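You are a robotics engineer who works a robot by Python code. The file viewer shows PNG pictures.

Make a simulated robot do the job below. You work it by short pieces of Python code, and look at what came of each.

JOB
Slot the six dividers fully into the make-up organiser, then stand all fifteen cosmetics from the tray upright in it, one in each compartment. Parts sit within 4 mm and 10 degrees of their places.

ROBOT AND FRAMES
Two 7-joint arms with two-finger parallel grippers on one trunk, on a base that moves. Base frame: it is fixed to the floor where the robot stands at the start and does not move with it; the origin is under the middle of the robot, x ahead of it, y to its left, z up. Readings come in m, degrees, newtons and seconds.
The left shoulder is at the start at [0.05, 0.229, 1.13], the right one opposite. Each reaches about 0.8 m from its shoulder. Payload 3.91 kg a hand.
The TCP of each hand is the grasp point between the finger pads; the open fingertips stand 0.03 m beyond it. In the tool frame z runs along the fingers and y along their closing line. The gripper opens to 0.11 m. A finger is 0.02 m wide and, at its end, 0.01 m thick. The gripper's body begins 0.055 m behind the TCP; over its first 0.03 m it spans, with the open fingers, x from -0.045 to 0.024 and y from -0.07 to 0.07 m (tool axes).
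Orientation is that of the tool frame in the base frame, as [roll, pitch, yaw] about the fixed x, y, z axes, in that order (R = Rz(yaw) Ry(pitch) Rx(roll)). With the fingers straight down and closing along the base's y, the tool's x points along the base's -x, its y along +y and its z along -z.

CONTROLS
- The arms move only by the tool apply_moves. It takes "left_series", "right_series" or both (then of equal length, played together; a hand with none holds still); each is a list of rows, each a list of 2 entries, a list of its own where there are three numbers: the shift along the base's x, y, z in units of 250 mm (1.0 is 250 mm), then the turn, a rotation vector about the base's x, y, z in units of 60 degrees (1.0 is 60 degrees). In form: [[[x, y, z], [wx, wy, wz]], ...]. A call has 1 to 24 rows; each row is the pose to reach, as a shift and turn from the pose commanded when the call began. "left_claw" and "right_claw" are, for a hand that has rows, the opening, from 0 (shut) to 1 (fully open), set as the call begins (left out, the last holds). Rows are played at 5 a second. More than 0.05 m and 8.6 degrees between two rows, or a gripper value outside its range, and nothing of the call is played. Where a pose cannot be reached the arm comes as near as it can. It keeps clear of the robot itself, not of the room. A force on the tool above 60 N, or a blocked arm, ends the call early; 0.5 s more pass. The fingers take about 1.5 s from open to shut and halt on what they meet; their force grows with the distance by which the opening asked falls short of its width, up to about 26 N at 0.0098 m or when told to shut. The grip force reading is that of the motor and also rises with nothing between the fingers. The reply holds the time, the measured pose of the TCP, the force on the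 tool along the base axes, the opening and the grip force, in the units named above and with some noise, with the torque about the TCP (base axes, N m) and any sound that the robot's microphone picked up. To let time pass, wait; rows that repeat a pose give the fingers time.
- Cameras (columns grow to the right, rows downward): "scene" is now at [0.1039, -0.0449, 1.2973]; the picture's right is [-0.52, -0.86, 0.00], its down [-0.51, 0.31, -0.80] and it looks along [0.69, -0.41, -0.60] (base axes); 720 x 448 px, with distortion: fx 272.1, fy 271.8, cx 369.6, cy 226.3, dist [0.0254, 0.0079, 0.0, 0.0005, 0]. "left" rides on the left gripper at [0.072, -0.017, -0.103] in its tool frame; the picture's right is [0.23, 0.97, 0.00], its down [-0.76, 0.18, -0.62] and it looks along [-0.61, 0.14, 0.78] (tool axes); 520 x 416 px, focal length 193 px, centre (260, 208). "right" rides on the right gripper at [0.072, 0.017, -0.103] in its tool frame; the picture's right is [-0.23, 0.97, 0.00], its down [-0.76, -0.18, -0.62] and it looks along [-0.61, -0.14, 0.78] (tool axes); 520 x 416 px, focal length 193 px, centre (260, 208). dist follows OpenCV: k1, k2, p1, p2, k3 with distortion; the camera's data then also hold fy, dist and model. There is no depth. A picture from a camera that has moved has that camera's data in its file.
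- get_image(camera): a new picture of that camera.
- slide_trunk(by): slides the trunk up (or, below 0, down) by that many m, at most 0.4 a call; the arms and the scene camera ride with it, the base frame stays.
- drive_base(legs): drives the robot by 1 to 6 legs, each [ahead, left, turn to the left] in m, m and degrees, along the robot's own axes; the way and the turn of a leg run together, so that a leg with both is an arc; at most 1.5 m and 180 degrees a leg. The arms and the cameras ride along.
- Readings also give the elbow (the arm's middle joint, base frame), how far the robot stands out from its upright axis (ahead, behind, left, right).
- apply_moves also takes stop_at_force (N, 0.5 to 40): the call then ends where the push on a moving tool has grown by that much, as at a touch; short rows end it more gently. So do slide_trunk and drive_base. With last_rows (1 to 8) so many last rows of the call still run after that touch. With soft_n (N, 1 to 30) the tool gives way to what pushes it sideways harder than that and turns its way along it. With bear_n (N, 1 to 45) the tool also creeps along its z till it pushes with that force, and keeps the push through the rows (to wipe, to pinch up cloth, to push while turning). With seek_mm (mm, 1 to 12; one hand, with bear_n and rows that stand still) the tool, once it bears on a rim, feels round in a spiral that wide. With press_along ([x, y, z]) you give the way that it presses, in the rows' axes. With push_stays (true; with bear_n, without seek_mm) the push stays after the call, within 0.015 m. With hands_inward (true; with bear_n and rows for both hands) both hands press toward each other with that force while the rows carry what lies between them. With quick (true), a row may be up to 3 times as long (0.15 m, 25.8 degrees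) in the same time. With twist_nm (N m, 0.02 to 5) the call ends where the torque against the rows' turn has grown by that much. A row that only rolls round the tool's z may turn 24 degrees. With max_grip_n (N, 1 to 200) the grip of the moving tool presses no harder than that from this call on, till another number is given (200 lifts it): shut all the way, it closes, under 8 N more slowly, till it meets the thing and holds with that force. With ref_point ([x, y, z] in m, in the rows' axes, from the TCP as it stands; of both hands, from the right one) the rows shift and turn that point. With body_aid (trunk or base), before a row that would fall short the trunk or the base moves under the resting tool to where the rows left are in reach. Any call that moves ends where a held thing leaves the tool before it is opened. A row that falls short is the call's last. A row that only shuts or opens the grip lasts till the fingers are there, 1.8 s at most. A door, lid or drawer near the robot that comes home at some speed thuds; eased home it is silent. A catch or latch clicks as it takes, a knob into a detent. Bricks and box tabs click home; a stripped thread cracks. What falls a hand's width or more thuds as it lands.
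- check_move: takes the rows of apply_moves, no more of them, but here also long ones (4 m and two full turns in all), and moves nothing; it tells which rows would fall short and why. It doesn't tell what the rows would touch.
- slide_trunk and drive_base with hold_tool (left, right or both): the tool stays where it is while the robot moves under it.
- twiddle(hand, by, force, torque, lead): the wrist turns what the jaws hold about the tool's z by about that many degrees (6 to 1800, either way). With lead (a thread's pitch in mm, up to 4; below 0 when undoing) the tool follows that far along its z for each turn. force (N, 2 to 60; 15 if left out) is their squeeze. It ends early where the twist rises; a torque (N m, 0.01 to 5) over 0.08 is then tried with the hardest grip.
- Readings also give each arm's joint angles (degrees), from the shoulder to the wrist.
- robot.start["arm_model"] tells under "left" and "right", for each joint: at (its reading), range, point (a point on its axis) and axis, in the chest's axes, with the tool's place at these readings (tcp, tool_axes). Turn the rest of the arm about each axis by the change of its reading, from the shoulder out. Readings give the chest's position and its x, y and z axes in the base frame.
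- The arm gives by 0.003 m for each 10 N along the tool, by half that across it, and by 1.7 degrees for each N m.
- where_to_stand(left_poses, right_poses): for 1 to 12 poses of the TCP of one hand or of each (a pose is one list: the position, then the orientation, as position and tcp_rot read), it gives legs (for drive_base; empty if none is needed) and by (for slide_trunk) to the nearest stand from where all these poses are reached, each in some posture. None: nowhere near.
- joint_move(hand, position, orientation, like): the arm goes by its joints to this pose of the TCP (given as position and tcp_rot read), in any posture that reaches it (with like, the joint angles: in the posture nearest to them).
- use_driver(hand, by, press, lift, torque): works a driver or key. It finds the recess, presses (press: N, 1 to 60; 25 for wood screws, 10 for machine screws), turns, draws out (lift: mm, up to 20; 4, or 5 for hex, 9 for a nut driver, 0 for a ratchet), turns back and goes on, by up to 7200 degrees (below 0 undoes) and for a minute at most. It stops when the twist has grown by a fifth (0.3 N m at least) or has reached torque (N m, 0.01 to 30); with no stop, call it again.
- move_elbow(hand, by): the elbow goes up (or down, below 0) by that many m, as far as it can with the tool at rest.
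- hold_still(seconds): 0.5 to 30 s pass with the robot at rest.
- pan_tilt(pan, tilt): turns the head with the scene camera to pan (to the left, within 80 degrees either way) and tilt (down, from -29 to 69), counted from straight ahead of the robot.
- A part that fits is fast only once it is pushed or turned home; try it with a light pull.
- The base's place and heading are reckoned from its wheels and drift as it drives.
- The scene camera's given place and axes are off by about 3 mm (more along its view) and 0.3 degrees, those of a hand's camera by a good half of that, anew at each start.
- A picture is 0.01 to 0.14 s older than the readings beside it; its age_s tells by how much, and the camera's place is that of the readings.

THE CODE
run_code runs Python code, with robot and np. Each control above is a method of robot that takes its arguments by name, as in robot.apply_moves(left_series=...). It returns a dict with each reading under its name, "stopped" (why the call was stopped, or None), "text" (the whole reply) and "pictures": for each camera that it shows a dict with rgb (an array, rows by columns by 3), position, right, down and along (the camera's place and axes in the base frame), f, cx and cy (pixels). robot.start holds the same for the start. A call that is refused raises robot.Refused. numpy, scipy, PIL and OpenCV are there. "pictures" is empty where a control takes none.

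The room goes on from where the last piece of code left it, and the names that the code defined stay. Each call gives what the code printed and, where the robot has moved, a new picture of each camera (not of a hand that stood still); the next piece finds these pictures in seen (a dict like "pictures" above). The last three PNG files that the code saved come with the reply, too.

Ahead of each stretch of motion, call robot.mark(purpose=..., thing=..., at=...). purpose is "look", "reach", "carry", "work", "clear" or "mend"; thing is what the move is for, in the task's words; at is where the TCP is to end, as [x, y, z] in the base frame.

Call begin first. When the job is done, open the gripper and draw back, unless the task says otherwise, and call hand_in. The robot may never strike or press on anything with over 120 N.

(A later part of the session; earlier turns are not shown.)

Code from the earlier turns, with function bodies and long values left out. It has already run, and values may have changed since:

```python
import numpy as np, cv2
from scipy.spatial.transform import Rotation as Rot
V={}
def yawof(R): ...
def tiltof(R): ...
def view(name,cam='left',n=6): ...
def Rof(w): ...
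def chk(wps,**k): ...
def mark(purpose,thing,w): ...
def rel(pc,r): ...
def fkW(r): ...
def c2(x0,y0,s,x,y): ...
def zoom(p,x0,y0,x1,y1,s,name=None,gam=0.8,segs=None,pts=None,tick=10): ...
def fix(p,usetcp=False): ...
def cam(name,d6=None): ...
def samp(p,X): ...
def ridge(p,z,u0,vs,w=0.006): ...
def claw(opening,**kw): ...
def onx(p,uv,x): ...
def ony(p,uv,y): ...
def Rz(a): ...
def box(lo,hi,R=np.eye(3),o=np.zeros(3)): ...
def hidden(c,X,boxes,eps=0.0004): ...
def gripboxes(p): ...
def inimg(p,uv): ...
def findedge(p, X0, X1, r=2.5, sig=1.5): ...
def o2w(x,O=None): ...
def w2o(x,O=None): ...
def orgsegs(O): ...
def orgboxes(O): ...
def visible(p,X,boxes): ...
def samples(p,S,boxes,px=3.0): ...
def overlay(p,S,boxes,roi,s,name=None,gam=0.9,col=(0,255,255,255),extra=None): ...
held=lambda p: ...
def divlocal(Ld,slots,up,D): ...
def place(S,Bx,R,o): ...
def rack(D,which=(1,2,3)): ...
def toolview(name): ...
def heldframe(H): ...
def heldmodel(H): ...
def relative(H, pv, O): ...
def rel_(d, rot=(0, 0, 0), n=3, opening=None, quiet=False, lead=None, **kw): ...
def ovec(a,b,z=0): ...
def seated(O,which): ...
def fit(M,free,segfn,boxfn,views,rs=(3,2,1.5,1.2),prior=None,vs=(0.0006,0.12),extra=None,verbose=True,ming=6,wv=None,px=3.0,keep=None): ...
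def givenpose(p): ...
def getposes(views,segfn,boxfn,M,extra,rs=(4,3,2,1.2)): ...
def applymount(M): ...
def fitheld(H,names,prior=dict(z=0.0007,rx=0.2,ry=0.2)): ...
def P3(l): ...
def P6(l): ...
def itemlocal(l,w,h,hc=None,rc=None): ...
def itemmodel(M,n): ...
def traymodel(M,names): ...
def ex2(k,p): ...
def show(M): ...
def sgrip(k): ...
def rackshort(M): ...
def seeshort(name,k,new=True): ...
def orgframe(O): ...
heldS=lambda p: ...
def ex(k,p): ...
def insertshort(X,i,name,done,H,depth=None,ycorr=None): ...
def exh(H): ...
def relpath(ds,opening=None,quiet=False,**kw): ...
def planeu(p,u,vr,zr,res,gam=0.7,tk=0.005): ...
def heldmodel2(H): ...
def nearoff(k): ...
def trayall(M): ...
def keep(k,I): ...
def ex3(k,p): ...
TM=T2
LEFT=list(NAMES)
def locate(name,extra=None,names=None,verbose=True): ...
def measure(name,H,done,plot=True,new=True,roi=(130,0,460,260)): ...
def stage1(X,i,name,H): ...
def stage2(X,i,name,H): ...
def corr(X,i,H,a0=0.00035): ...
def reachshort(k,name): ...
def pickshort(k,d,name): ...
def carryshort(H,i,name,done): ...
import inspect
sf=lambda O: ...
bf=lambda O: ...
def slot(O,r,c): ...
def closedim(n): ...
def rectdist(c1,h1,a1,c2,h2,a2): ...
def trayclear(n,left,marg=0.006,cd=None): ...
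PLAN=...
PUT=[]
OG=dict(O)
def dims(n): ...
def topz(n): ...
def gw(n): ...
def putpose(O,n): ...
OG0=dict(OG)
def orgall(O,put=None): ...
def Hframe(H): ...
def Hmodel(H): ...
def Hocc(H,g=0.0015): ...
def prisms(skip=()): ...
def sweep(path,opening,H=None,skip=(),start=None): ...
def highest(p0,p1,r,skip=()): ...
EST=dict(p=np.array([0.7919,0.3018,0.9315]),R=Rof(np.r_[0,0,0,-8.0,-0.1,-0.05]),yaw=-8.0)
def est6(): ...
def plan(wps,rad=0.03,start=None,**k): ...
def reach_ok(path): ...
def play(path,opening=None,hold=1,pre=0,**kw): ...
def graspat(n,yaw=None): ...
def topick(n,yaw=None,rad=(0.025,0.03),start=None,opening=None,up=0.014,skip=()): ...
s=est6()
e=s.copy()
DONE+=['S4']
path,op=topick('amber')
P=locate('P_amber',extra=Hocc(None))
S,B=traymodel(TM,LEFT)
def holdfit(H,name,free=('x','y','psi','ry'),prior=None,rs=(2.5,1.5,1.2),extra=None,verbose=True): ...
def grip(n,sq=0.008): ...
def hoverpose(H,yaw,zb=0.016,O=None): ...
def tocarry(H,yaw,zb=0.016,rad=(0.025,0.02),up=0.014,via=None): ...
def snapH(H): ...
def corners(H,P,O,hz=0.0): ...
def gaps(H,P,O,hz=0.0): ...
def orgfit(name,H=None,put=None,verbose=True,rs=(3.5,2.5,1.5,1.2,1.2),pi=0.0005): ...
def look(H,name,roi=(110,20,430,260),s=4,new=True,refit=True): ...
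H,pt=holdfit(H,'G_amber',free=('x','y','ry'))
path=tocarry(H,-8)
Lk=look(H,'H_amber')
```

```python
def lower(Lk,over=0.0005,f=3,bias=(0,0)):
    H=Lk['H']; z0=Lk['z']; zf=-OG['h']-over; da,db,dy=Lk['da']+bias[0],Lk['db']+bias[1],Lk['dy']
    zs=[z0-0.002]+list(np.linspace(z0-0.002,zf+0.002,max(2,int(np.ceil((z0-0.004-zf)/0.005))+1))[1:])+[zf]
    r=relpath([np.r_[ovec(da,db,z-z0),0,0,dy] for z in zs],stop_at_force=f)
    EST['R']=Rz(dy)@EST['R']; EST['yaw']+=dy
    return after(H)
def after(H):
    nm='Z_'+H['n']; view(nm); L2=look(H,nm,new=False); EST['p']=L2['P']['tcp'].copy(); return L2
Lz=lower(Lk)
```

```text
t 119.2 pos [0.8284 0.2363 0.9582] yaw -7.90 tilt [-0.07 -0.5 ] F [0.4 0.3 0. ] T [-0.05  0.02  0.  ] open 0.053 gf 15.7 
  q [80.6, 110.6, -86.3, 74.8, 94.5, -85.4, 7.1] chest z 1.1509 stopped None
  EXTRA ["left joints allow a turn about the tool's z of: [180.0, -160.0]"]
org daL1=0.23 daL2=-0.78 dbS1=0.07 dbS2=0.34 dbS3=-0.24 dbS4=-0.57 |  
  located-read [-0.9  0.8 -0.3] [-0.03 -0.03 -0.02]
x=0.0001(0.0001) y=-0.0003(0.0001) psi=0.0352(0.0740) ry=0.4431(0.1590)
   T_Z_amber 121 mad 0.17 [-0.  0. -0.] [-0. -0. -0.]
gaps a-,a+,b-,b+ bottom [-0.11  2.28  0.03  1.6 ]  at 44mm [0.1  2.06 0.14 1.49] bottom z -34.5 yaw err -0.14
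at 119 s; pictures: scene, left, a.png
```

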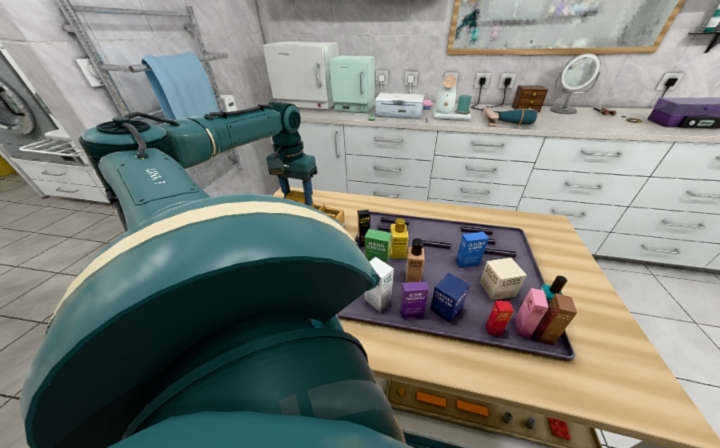

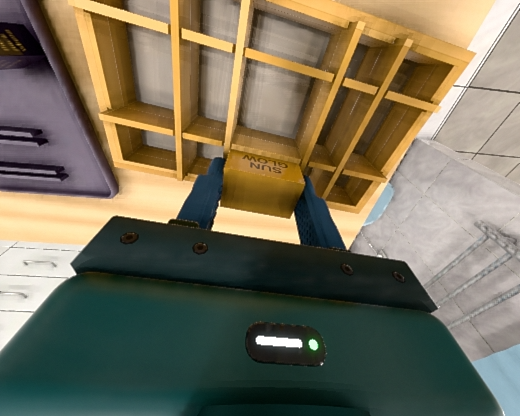

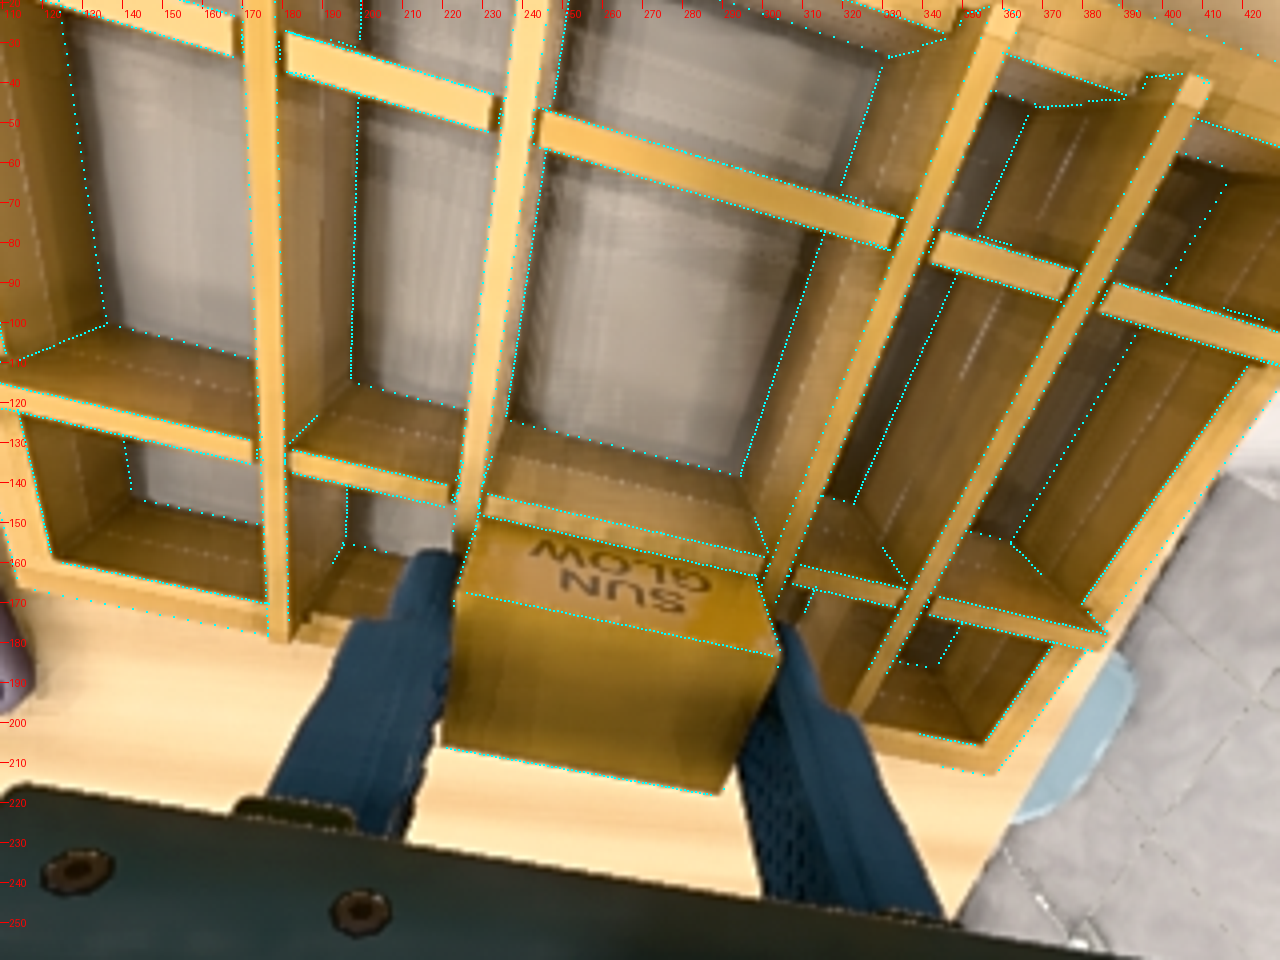

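```python
def settle(Lz):
    n=Lz['H']['n']; C=corners(Lz['H'],Lz['P'],Lz['O'],0.03).mean(0); s=slot(OG0,*PLAN[n][:2])
    for k,v in Lz['O'].items():
        if k[:2] in ('da','db') or k[:3] in ('pa_','pb_'): OG[k]=0.5*(OG.get(k,v)+v)
    OG['pa_'+n]=float(np.clip(C[0]-(s[0]+s[1])/2,-0.001,0.001)); OG['pb_'+n]=float(np.clip(C[1]-(s[2]+s[3])/2,-0.001,0.001)); PUT.append(n)
def pre(n):
    nm='P_'+n; view(nm); P=locate(nm,extra=Hocc(None)); g=graspat(n); print('tcp-aim',((P['tcp']-g[:3])*1000).round(1),'in tool',((g[:3]-P['tcp'])@P['R']*1000).round(1)); return P
def label(n): return 'cosmetic (%s %s)'%({'perf':'yellow','skin':'beige'}.get(n,n),'bottle' if 'zc_'+n in TM else 'box')
settle(Lz)
path,op=topick('cream'); print(reach_ok(path))
```

```text
cream z 1.016 16 rows [('fing', 'org', 4.7), ('fing', 'amber', 5.6), ('fing', 'cream', 6.0), ('fing2', 'amber', 6.4), ('fing2', 'cream', 12.5)]
every row is in reach
at 119 s; pictures: scene
```

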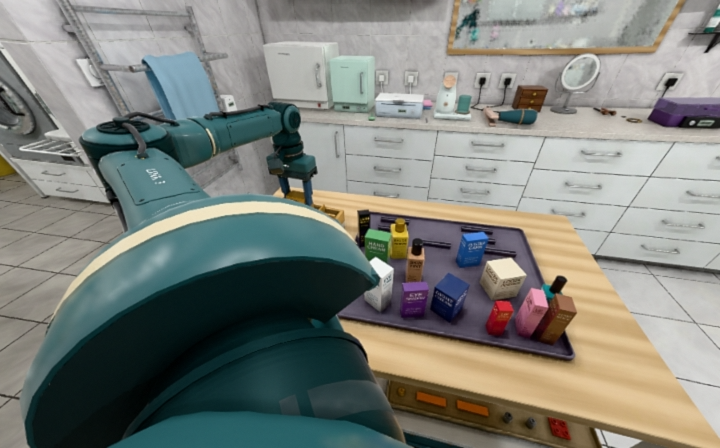

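```python
def release(n,op):
    mark('clear',label(n),est6()); claw(op)
def fetch(n,path,op=None,yaw=-8,zb=0.016):
    mark('reach',label(n),path[-1]); r=play(path,opening=op)
    if r['stopped']: return None,None
    P=pre(n); d=(graspat(n)[:3]-P['tcp'])@P['R']
    if abs(d[0])>0.003 or abs(d[1])>0.003 or abs(d[2])>0.0025: print('OFF'); return None,None
    H=grip(n,0.010)
    if not PLAN[n][5]:
        H=snapH(H); H,pt=holdfit(H,'G_'+n,free=('x','y','ry'))
    return H,tocarry(H,yaw,zb)
release('amber',op)
H,path=fetch('cream',path)
```

```text
t 119.8 pos [0.8284 0.2362 0.9581] yaw -7.90 tilt [-0.07 -0.5 ] F [-0.6  0.1  1.4] T [-0.02  0.04  0.01] open 0.0658 gf 0.0 
  q [80.6, 110.6, -86.3, 74.8, 94.5, -85.4, 7.1] chest z 1.1509 stopped None
  EXTRA ["left joints allow a turn about the tool's z of: [180.0, -160.0]"]
read-aim [1.4 0.4 0.2]
t 123.6 pos [ 0.6817 -0.2604  0.9428] yaw 22.90 tilt [-0.01 -0.22] F [ 0.3 -0.3 -0.4] T [-0.    0.01  0.01] open 0.0658 gf 0.1 
  q [79.0, 54.2, -79.3, 95.1, 83.6, -92.4, 113.8] chest z 1.1559 stopped None
  EXTRA ["left joints allow a turn about the tool's z of: [280.0, -60.0]"]
zf=0.8652(0.0000)
   P_cream 831 mad 0.27 [-0.6  0.6  0. ] [ 0.04  0.07 -0.12]
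tcp-aim [0.7 0.9 0.2] in tool [ 1.  -0.6  0.2]
t 124.3 pos [ 0.6816 -0.2604  0.9429] yaw 22.90 tilt [-0.01 -0.22] F [-0.4 -0.8  0.1] T [0.03 0.   0.02] open 0.0522 gf 22.5 
  q [79.0, 54.2, -79.2, 95.2, 83.6, -92.4, 113.9] chest z 1.1559 stopped None
  EXTRA ["left joints allow a turn about the tool's z of: [280.0, -60.0]"]
u_cream=0.6802(0.0001) v_cream=-0.2607(0.0001) psi_cream=-67.2867(0.1963)
   G_cream 818 mad 0.25 [-0.6  0.5  0.1] [ 0.03  0.08 -0.13]
x=0.0000(0.0000) y=0.0000(0.0001) psi=0.0092(0.1159) ry=-0.1461(0.0733) rx=0.1473(0.1362)
   T_G_cream 198 mad 0.18 [-0. -0. -0.] [-0. -0. -0.]
in hand: bottom [ 0.98 -0.45 77.78] top [ 0.99 -0.33 14.37] x-axis -89.93 tcp [ 0.6809 -0.26    0.943 ] est [ 0.6803 -0.2608  0.9426]
x=0.0000(0.0000) y=-0.0003(0.0001) ry=-0.0139(0.0735)
   T_G_cream 198 mad 0.19 [-0.  0. -0.] [-0. -0. -0.]
cream z 1.064 hover [ 0.784   0.2439  1.0068 -8.1     0.0025  0.0176] 17 rows [('item', 'amber', 5.3), ('item', 'org', 5.9), ('item', 'green', 14.6), ('item', 'skincap', 14.7)]
every row is in reach
at 124 s; pictures: scene, left, a.png
```

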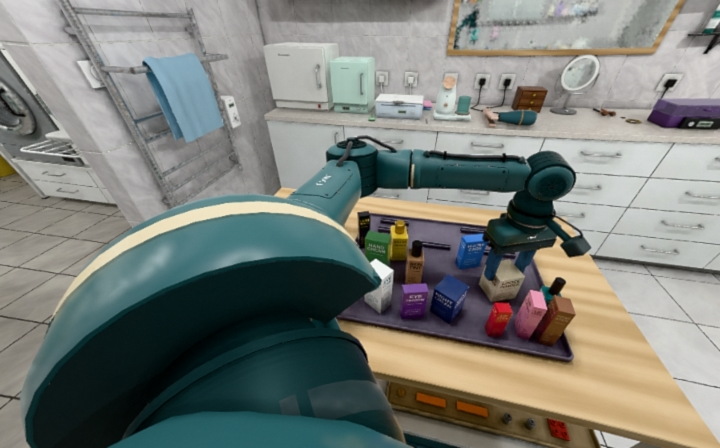

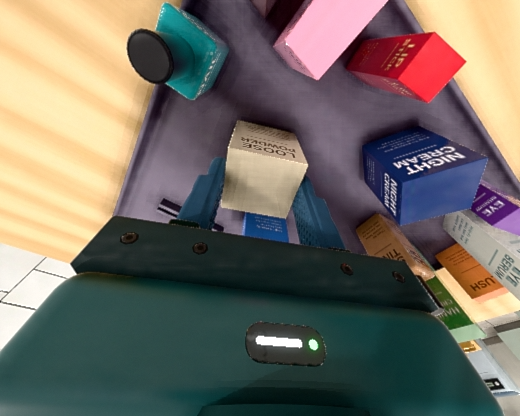

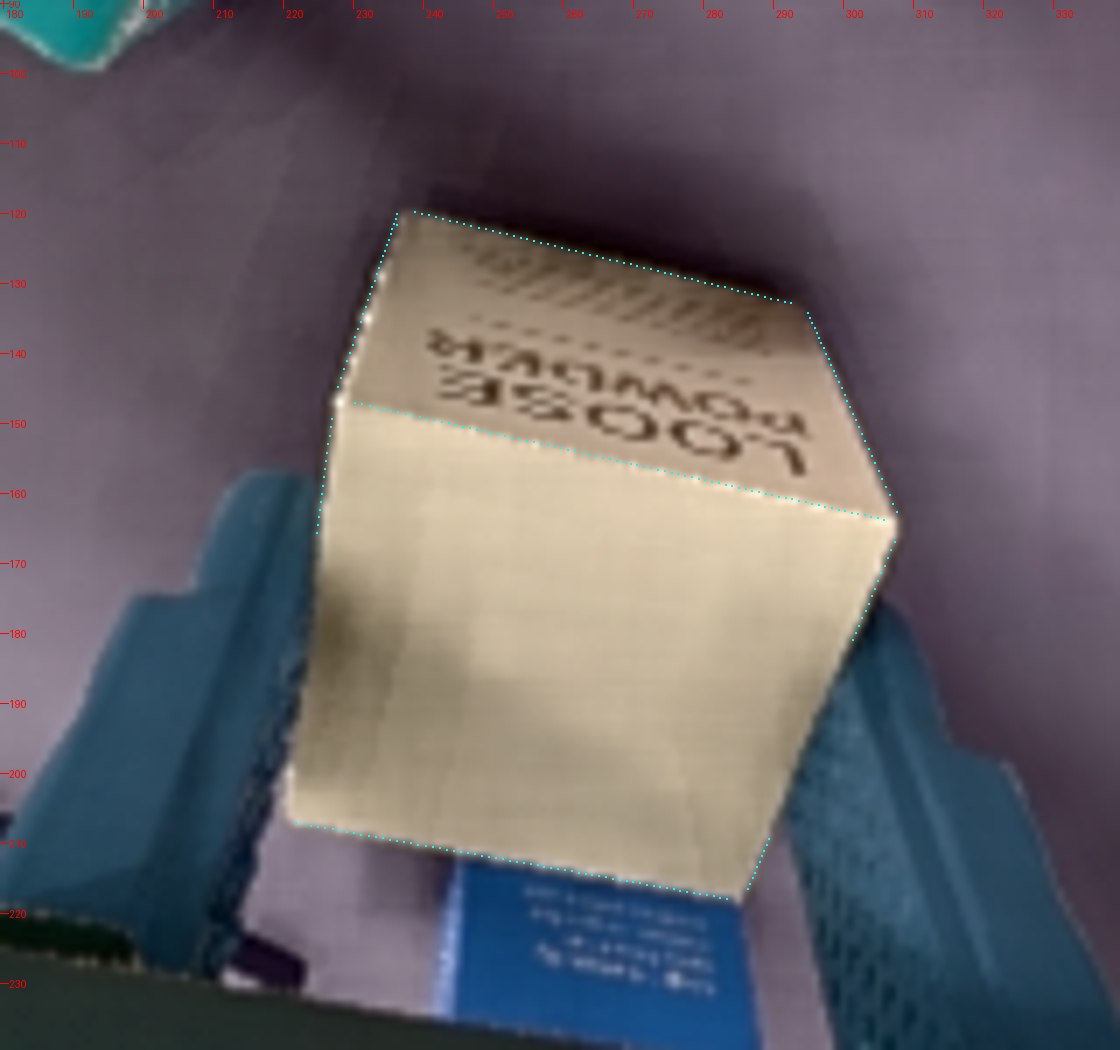

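```python
def carry(H,path,zb=0.016):
    n=H['n']; mark('carry',label(n),path[-1]-[0,0,0.0345+zb,0,0,0]); r=play(path)
    return look(H,'H_'+n)
Lk=carry(H,path); print(Lk['da'],Lk['db'])
```

```text
read-aim [ 0.7 -1.4 -1.2]
t 128.2 pos [0.7847 0.2425 1.0056] yaw -8.20 tilt [-0.04 -0.3 ] F [-0.4 -0.9 -1.1] T [-0.04  0.04  0.02] open 0.0522 gf 21.7 
  q [77.9, 119.3, -78.3, 85.9, 95.7, -91.3, 9.9] chest z 1.1547 stopped None
  EXTRA ["left joints allow a turn about the tool's z of: [180.0, -160.0]"]
org daL1=0.20 daL2=-0.82 dbS1=-0.10 dbS2=0.21 dbS3=-0.35 dbS4=-0.59 | amber -1.3,-0.6 
  located-read [-0.4  0.3  0.5] [ 0.07  0.08 -0.02]
x=-0.0000(0.0000) y=-0.0004(0.0001) psi=0.0122(0.0693) ry=0.0966(0.0686)
   T_H_cream 198 mad 0.16 [ 0.  0. -0.] [-0. -0. -0.]
gaps a-,a+,b-,b+ bottom [ 1.7   0.03 -0.2   1.81]  at 44mm [ 1.58  0.15 -0.15  1.76] bottom z 15.0 yaw err 0.14
-0.0007838486002437542 0.00098645499985799
at 128 s; pictures: scene, left, a.png
```

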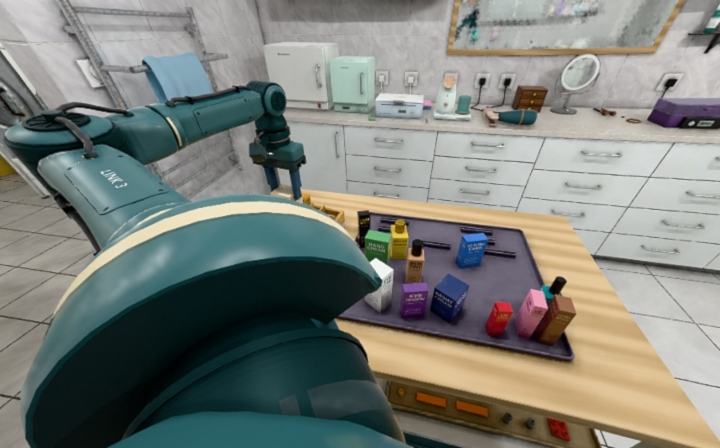

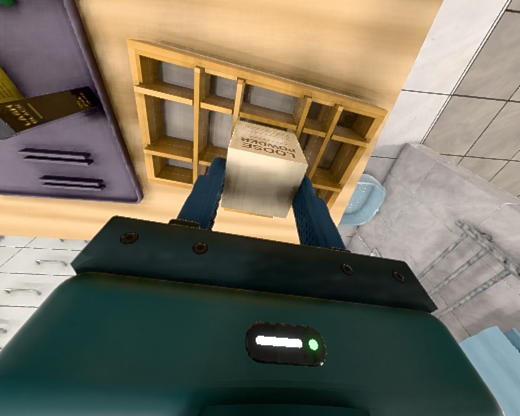

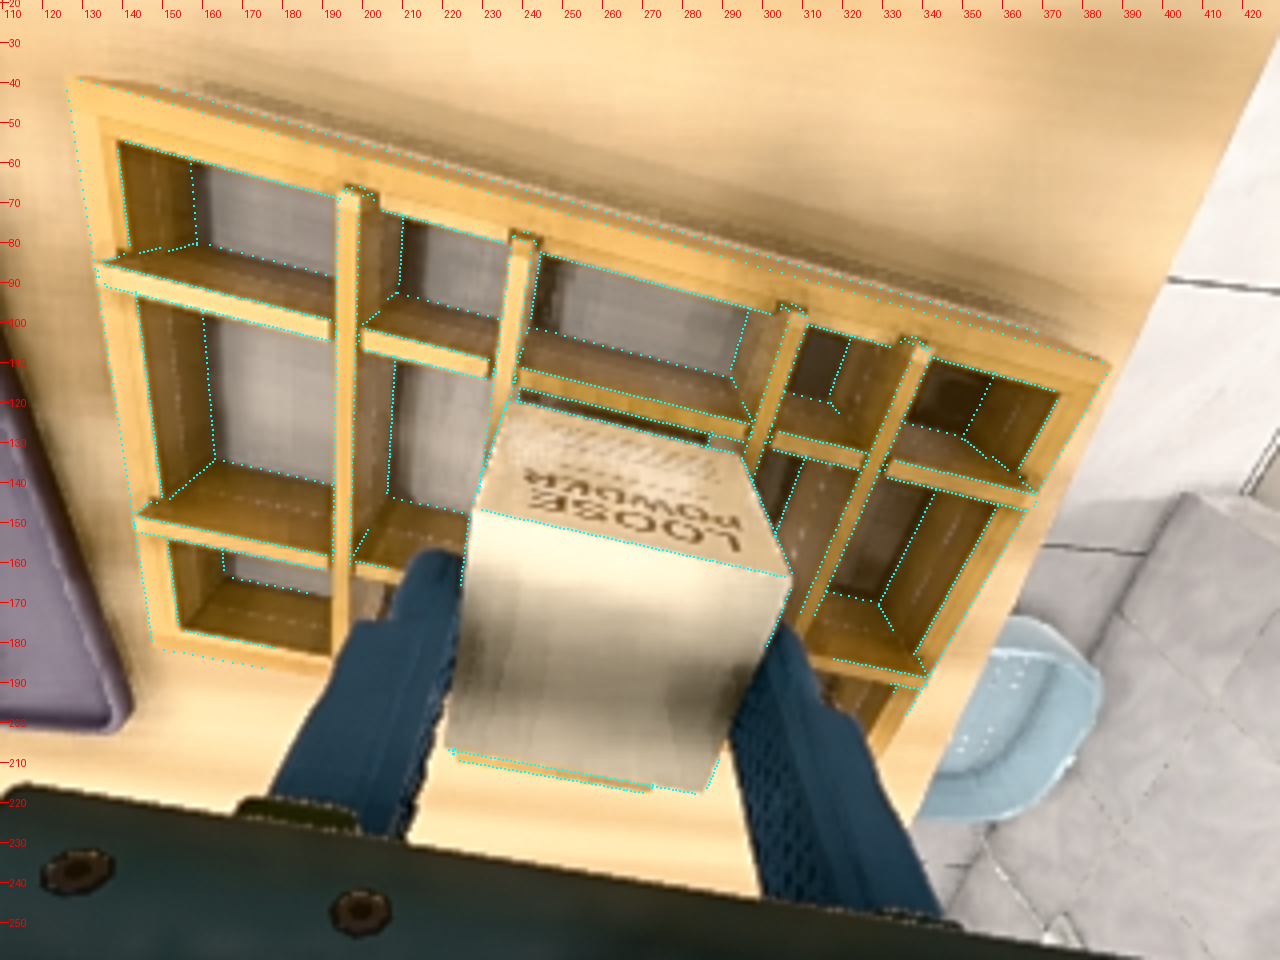

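```python
Lz=lower(Lk,bias=(0.0001,0))
```

```text
t 130.9 pos [0.7831 0.2436 0.957 ] yaw -8.20 tilt [-0.03 -0.2 ] F [-0.4 -0.3 -0.1] T [ 0.03  0.01 -0.02] open 0.0522 gf 22.3 
  q [78.5, 119.1, -87.4, 86.5, 96.0, -82.7, 9.8] chest z 1.1548 stopped None
  EXTRA ["left joints allow a turn about the tool's z of: [180.0, -160.0]"]
org daL1=-0.06 daL2=-0.75 dbS1=-0.09 dbS2=0.17 dbS3=-0.38 dbS4=-0.66 | amber -1.1,-0.7 
  located-read [-0.2  0.4 -0.6] [ 0.08 -0.02  0.01]
x=-0.0001(0.0000) y=-0.0004(0.0001) psi=0.0117(0.0705) ry=-0.0020(0.1328)
   T_Z_cream 132 mad 0.11 [ 0. -0. -0.] [-0. -0.  0.]
gaps a-,a+,b-,b+ bottom [0.72 1.37 0.82 0.83]  at 44mm [0.52 1.57 0.85 0.8 ] bottom z -34.6 yaw err 0.10
at 131 s; pictures: scene, left, a.png
```

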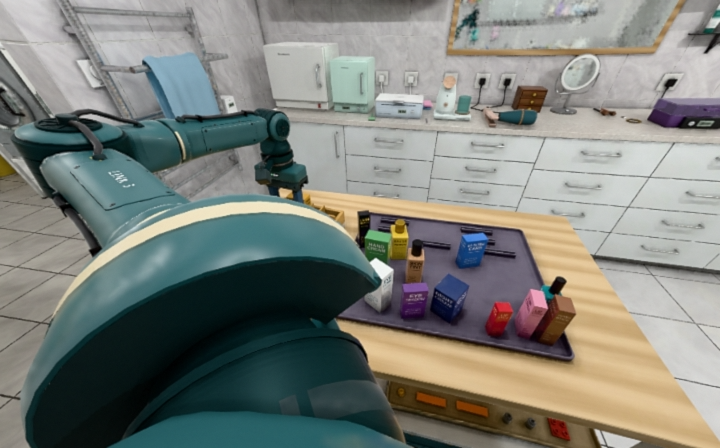

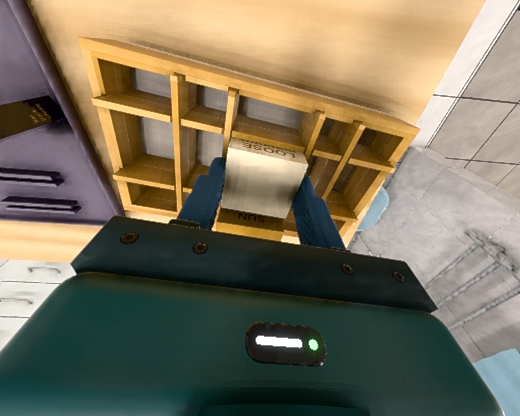

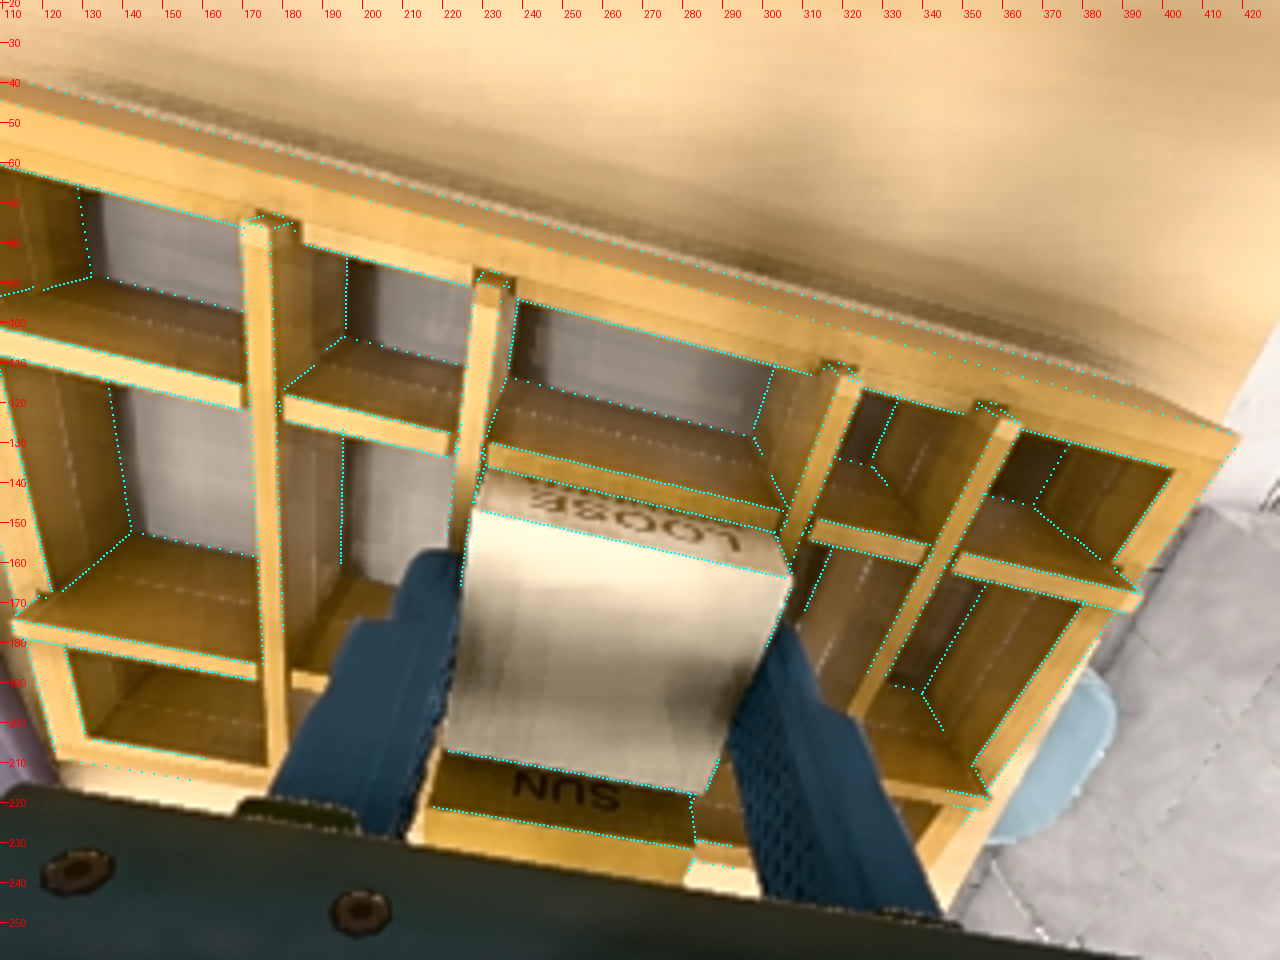

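```python
def minclr(path,op,H=None,skip=()):
    return [x for x in sweep(path,op,H,skip=skip,start=est6())]
settle(Lz)
path,op=topick('orange'); t=reach_ok(path); print(t)
if 'every row' in t:
    release('cream',op); H,path=fetch('orange',path)
```

```text
orange z 1.016 14 rows [('fing', 'org', 3.3), ('fing', 'cream', 5.8), ('fing', 'orange', 6.0), ('fing2', 'orange', 11.2), ('fing2', 'cream', 12.6)]
every row is in reach
t 131.5 pos [0.7832 0.2435 0.9569] yaw -8.20 tilt [-0.03 -0.2 ] F [-0.2  0.6  0.1] T [ 0.02 -0.01  0.01] open 0.0655 gf 0.0 
  q [78.5, 119.1, -87.4, 86.5, 96.0, -82.6, 9.8] chest z 1.1547 stopped None
  EXTRA ["left joints allow a turn about the tool's z of: [180.0, -160.0]"]
read-aim [ 0.3  1.5 -0.4]
t 134.7 pos [0.6313 0.0516 0.9422] yaw -84.10 tilt [-0.09 -0.11] F [0.3 0.3 0.9] T [ 0.01  0.03 -0.02] open 0.0655 gf 0.0 
  q [77.2, 118.7, -85.7, 134.2, 89.5, -80.6, -17.4] chest z 1.1496 stopped None
  EXTRA ["left joints allow a turn about the tool's z of: [150.0, -190.0]"]
zf=0.8652(0.0000)
   P_orange 239 mad 0.18 [ 0.4 -0.7 -0.5] [-0.13 -0.04 -0.01]
tcp-aim [ 0.7  0.6 -0.7] in tool [-0.5 -0.8 -0.7]
t 135.5 pos [0.6312 0.0516 0.9424] yaw -84.10 tilt [-0.19 -0.12] F [ 0.6 -0.6  0.2] T [-0.07  0.01 -0.01] open 0.0531 gf 25.0 
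  q [77.2, 118.7, -85.6, 134.2, 89.6, -80.6, -17.5] chest z 1.1495 stopped None
  EXTRA ["left joints allow a turn about the tool's z of: [150.0, -190.0]"]
u_orange=0.6317(0.0002) v_orange=0.0503(0.0002) psi_orange=5.6650(0.2616)
   G_orange 220 mad 0.21 [ 0.4 -0.6 -0.8] [-0.14 -0.13 -0.01]
x=-0.0000(0.0000) y=-0.0000(0.0001) psi=-0.0142(0.1378) ry=0.2754(0.0843) rx=-0.0315(0.1661)
   T_G_orange 159 mad 0.13 [0. 0. 0.] [0. 0. 0.]
in hand: bottom [ 0.35 -0.46 76.68] top [-0.36 -0.26 11.8 ] x-axis 90.21 tcp [0.6318 0.0507 0.9419] est [0.631  0.0501 0.9426]
x=-0.0000(0.0000) y=-0.0004(0.0001) ry=0.0244(0.0845)
   T_G_orange 159 mad 0.14 [0. 0. 0.] [-0.  0. -0.]
orange z 1.033 hover [ 0.7432  0.2498  1.0057 -8.1    -0.0646 -0.4539] 14 rows [('item', 'cream', 5.6), ('item', 'org', 5.9), ('fing2', 'green', 22.5), ('item', 'green', 25.3)]
every row is in reach
at 136 s; pictures: scene, left, a.png
```

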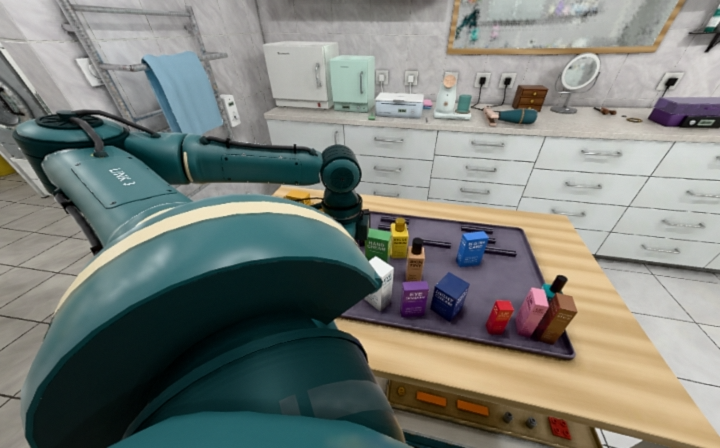

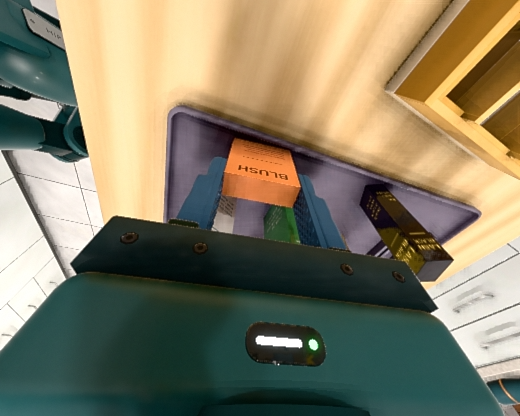

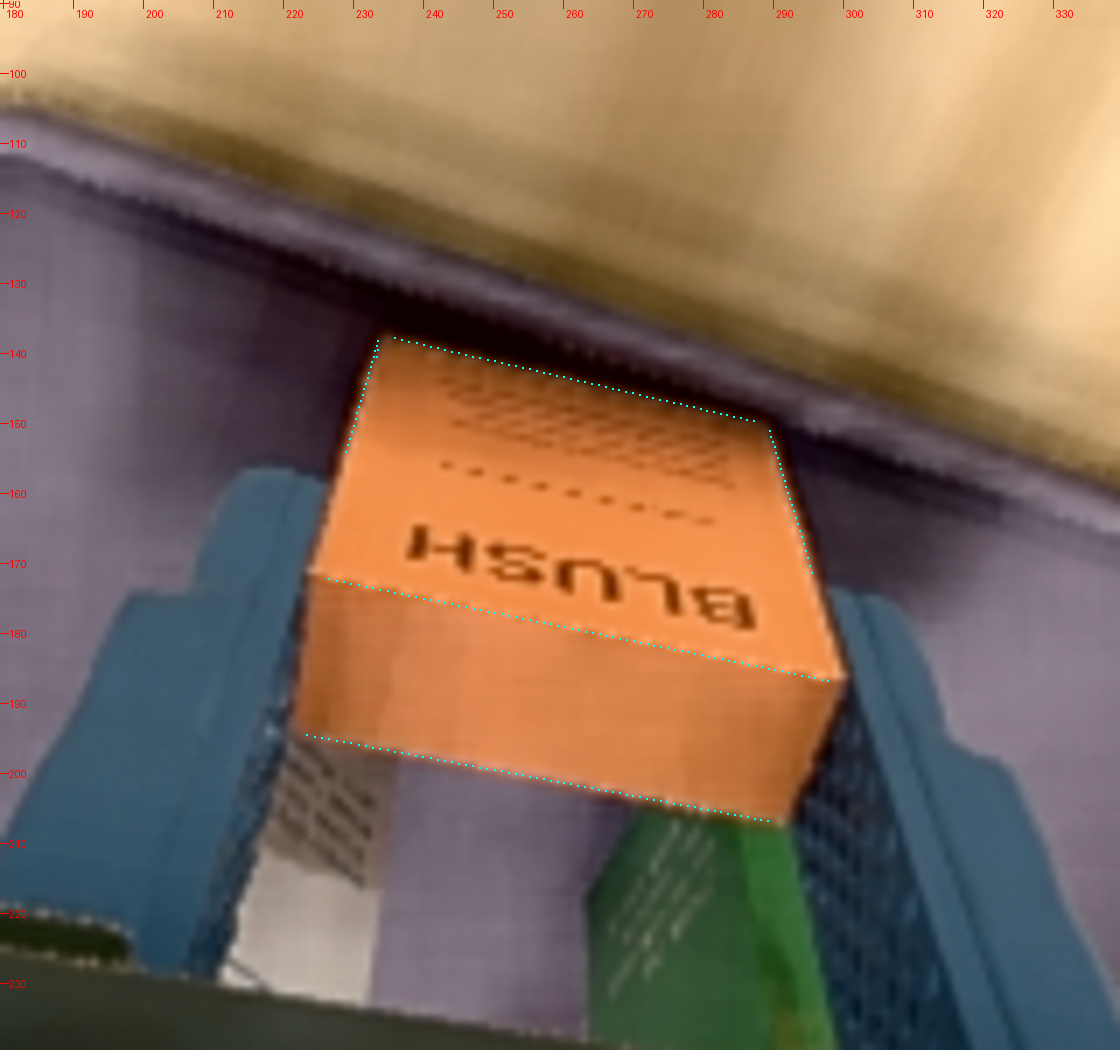

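```python
src=inspect.getsource(hoverpose).replace('*0.7','*0.35'); exec(src)
path=tocarry(H,-8); Lk=carry(H,path); print(Lk['da'],Lk['db'])
```

```text
orange z 1.033 hover [ 0.7435  0.2498  1.0057 -8.1    -0.0323 -0.2269] 14 rows [('item', 'cream', 5.6), ('item', 'org', 5.9), ('fing2', 'green', 22.5), ('item', 'green', 25.3)]
every row is in reach
read-aim [-0.3 -0.3 -0. ]
t 138.8 pos [0.7432 0.2494 1.0057] yaw -8.10 tilt [-0.1   0.01] F [ 0.2 -0.  -0.4] T [-0.01 -0.   -0.06] open 0.0531 gf 24.2 
  q [79.3, 126.9, -79.8, 94.9, 96.6, -90.9, 11.4] chest z 1.1515 stopped None
  EXTRA ["left joints allow a turn about the tool's z of: [180.0, -160.0]"]
org daL1=-0.11 daL2=-0.80 dbS1=-0.18 dbS2=0.21 dbS3=-0.36 dbS4=-0.64 | amber -1.2,-0.4 cream -0.6,0.0 
  located-read [ 0.5  0.4 -0.4] [ 0.06  0.02 -0.02]
x=0.0001(0.0000) y=-0.0005(0.0001) psi=0.0274(0.0723) ry=-0.0547(0.0784)
   T_H_orange 159 mad 0.13 [-0.  0. -0.] [-0. -0. -0.]
gaps a-,a+,b-,b+ bottom [0.76 1.03 0.89 0.82]  at 44mm [1.2  0.58 1.01 0.7 ] bottom z 15.3 yaw err 0.05
-4.438018844065908e-05 -8.223595167730359e-05
at 139 s; pictures: scene, left, a.png
```

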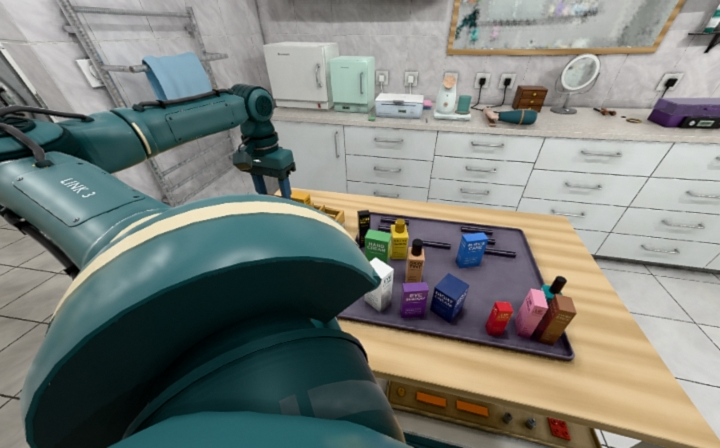

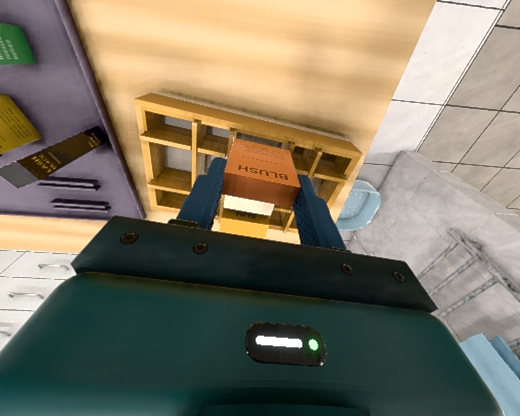

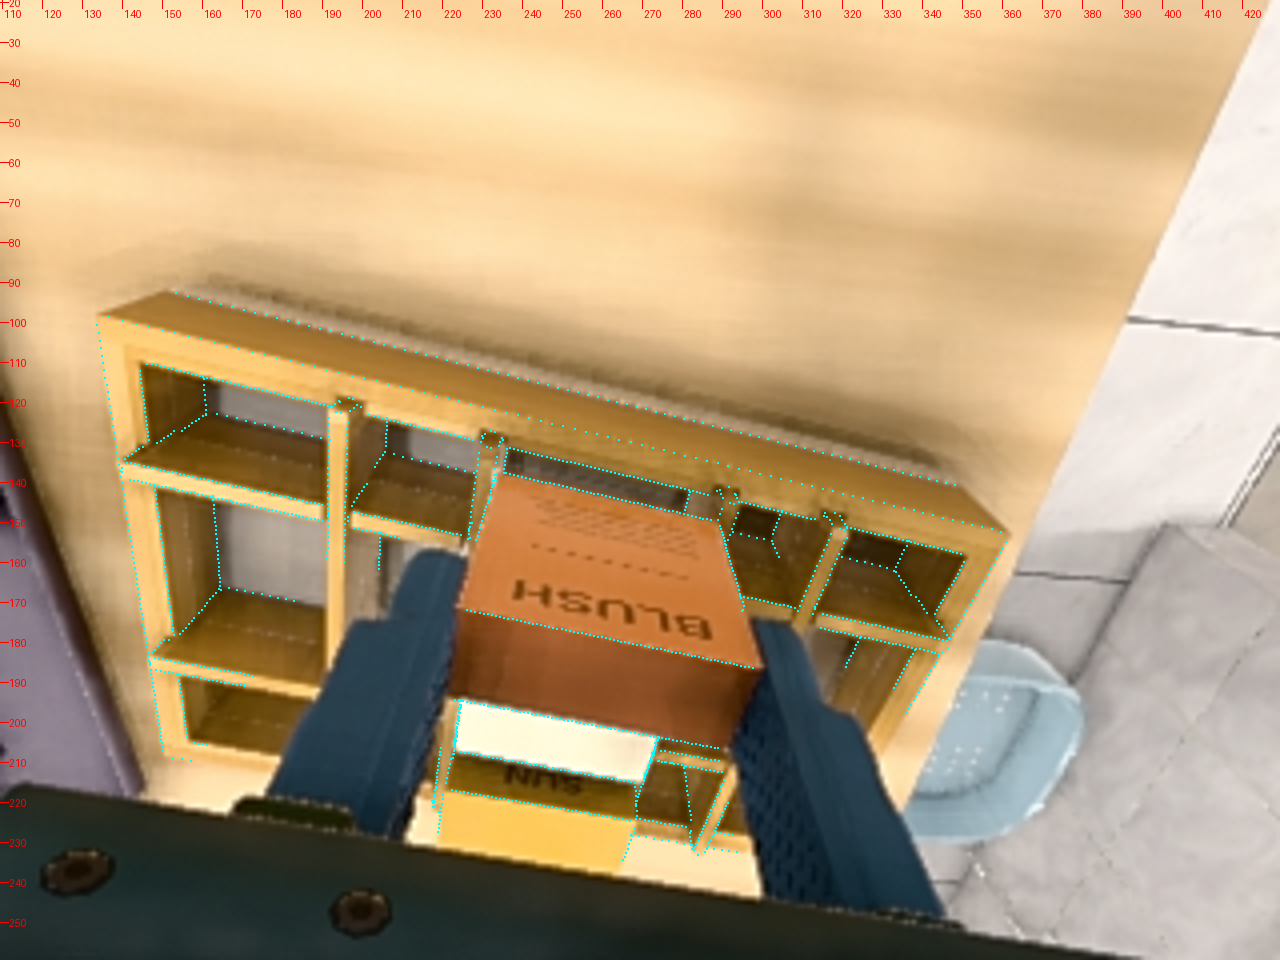

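```python
Lz=lower(Lk,bias=(0.0001,0))
```

```text
t 141.5 pos [0.7425 0.2505 0.9558] yaw -8.10 tilt [-0.1   0.01] F [ 1.   0.1 -0.1] T [-0.    0.03 -0.03] open 0.0527 gf 24.4 
  q [80.3, 126.3, -88.7, 95.4, 95.2, -82.8, 11.6] chest z 1.1515 stopped None
  EXTRA ["left joints allow a turn about the tool's z of: [180.0, -160.0]"]
org daL1=-0.07 daL2=-0.96 dbS1=-0.14 dbS2=0.26 dbS3=-0.22 dbS4=-0.64 | amber -1.1,-0.6 cream -0.9,-0.0 
  located-read [ 1.4 -0.9  0.5] [ 0.07  0.1  -0.03]
x=-0.0001(0.0001) y=-0.0003(0.0002) psi=0.0356(0.0735) ry=-0.1846(0.1809)
   T_Z_orange 102 mad 0.15 [ 0. -0.  0.] [0. 0. 0.]
gaps a-,a+,b-,b+ bottom [1.24 0.57 0.63 1.15]  at 44mm [1.64 0.16 0.75 1.03] bottom z -33.7 yaw err 0.07
at 142 s; pictures: scene, left, a.png
```

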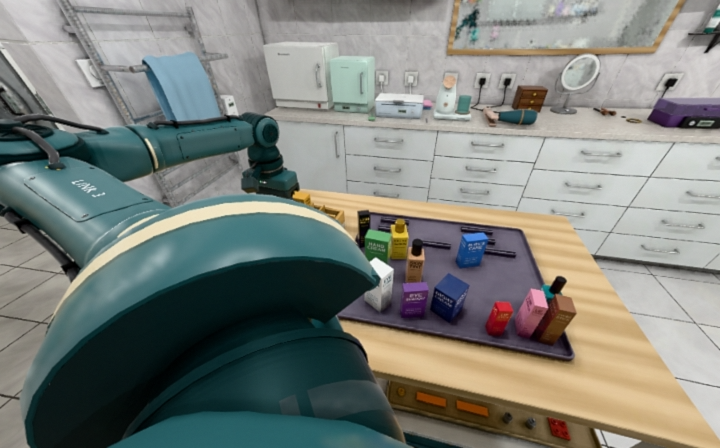

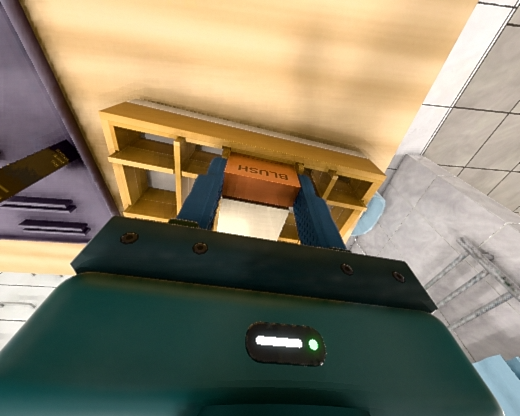

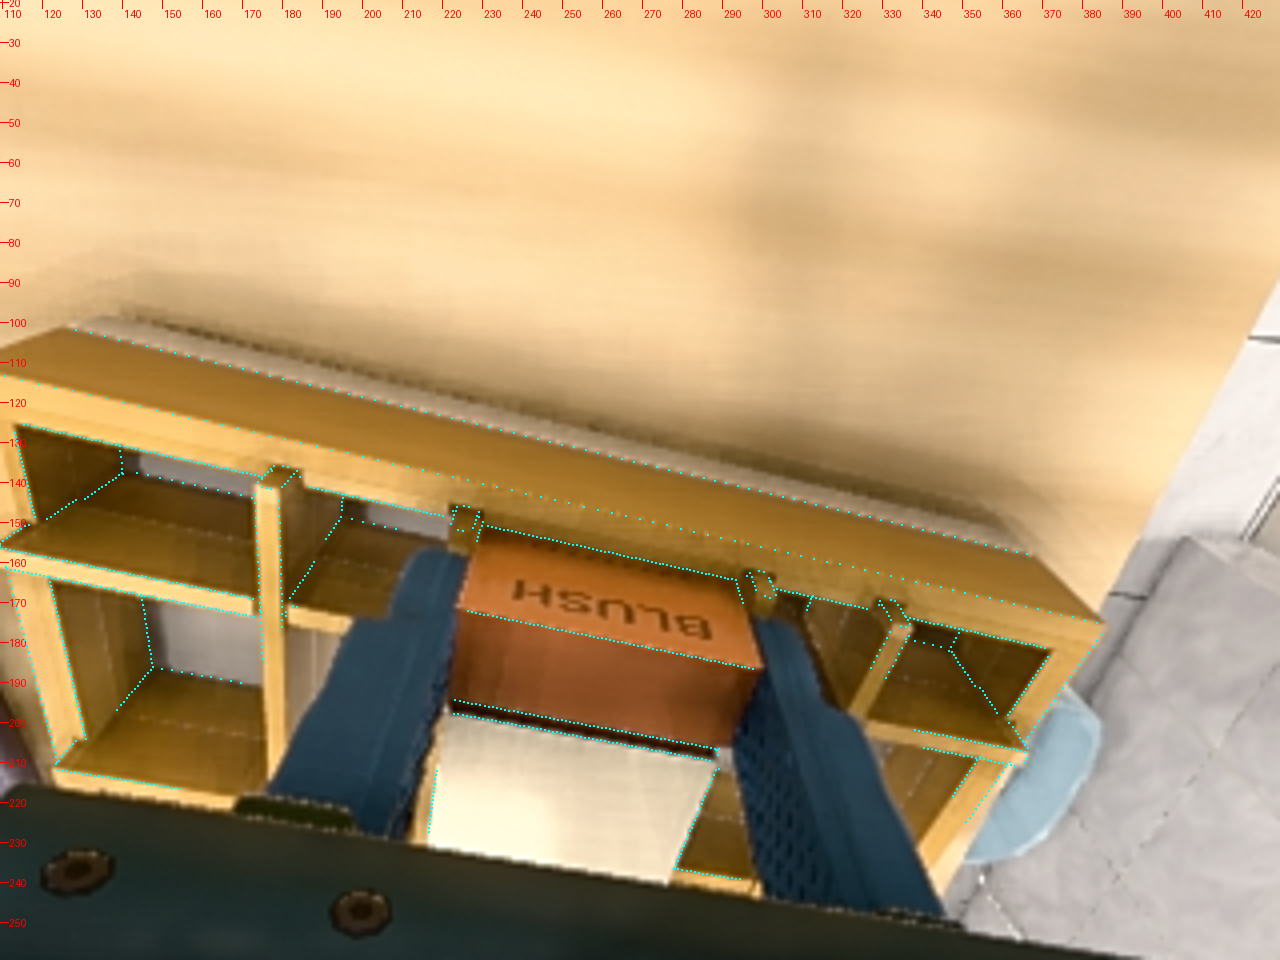

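```python
settle(Lz)
path,op=topick('white',opening=0.060); t=reach_ok(path); print(t)
if 'every row' in t:
    release('orange',op); H,path=fetch('white',path)
```

```text
white z 1.016 11 rows [('fing', 'orange', 2.9), ('fing', 'org', 3.2), ('fing', 'cream', 4.8), ('fing', 'white', 6.1), ('fing', 'purple', 6.5)]
every row is in reach
t 142.1 pos [0.7426 0.2503 0.9557] yaw -8.20 tilt [-0.1   0.01] F [0.2 0.7 0. ] T [0.   0.04 0.01] open 0.0597 gf 0.0 
  q [80.3, 126.3, -88.7, 95.5, 95.2, -82.8, 11.6] chest z 1.1515 stopped None
  EXTRA ["left joints allow a turn about the tool's z of: [180.0, -160.0]"]
read-aim [-2.2  0.1 -0.1]
t 144.8 pos [ 0.5973 -0.0195  0.9639] yaw -32.20 tilt [-0.19 -0.12] F [-0.2  0.8  0.2] T [-0.04  0.01  0.  ] open 0.0597 gf 0.0 
  q [70.4, 106.1, -72.0, 140.0, 92.6, -85.1, 53.3] chest z 1.149 stopped None
  EXTRA ["left joints allow a turn about the tool's z of: [220.0, -110.0]"]
zf=0.8652(0.0000)
   P_white 435 mad 0.21 [ 0.4  0.6 -0.2] [ 0.02 -0.13  0.  ]
tcp-aim [-1.6  0.8 -0.1] in tool [-1.8  0.2 -0.1]
t 145.6 pos [ 0.5987 -0.0193  0.9654] yaw -32.20 tilt [-0.24 -0.2 ] F [-0.7 -0.5 -0.1] T [ 0.01 -0.02  0.  ] open 0.043 gf 23.3 
  q [70.4, 106.1, -72.0, 139.8, 92.6, -85.1, 53.1] chest z 1.149 stopped None
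  EXTRA ["left joints allow a turn about the tool's z of: [220.0, -110.0]"]
u_white=0.5995(0.0001) v_white=-0.0196(0.0001) psi_white=57.7206(0.3004)
   G_white 436 mad 0.19 [-0.   0.4 -1.8] [-0.01 -0.13  0.01]
x=0.0000(0.0000) y=0.0000(0.0001) psi=0.0814(0.1411) ry=0.2230(0.0618) rx=0.1583(0.0923)
   T_G_white 178 mad 0.09 [-0. -0.  0.] [-0. -0. -0.]
in hand: bottom [ 0.11 -0.43 98.63] top [-0.96 -0.22  1.79] x-axis 90.17 tcp [ 0.5989 -0.0189  0.9638] est [ 0.5995 -0.0197  0.964 ]
x=-0.0000(0.0000) y=-0.0003(0.0001) ry=0.0025(0.0618)
   T_G_white 177 mad 0.11 [0. 0. 0.] [-0.  0. -0.]
white z 1.085 hover [ 0.8163  0.1496  1.0277 -8.1    -0.0313 -0.2202] 12 rows [('item', 'org', 5.9), ('item', 'green', 14.0), ('fing', 'purple', 14.1), ('fing2', 'purple', 20.6)]
every row is in reach
at 146 s; pictures: scene, left, a.png
```

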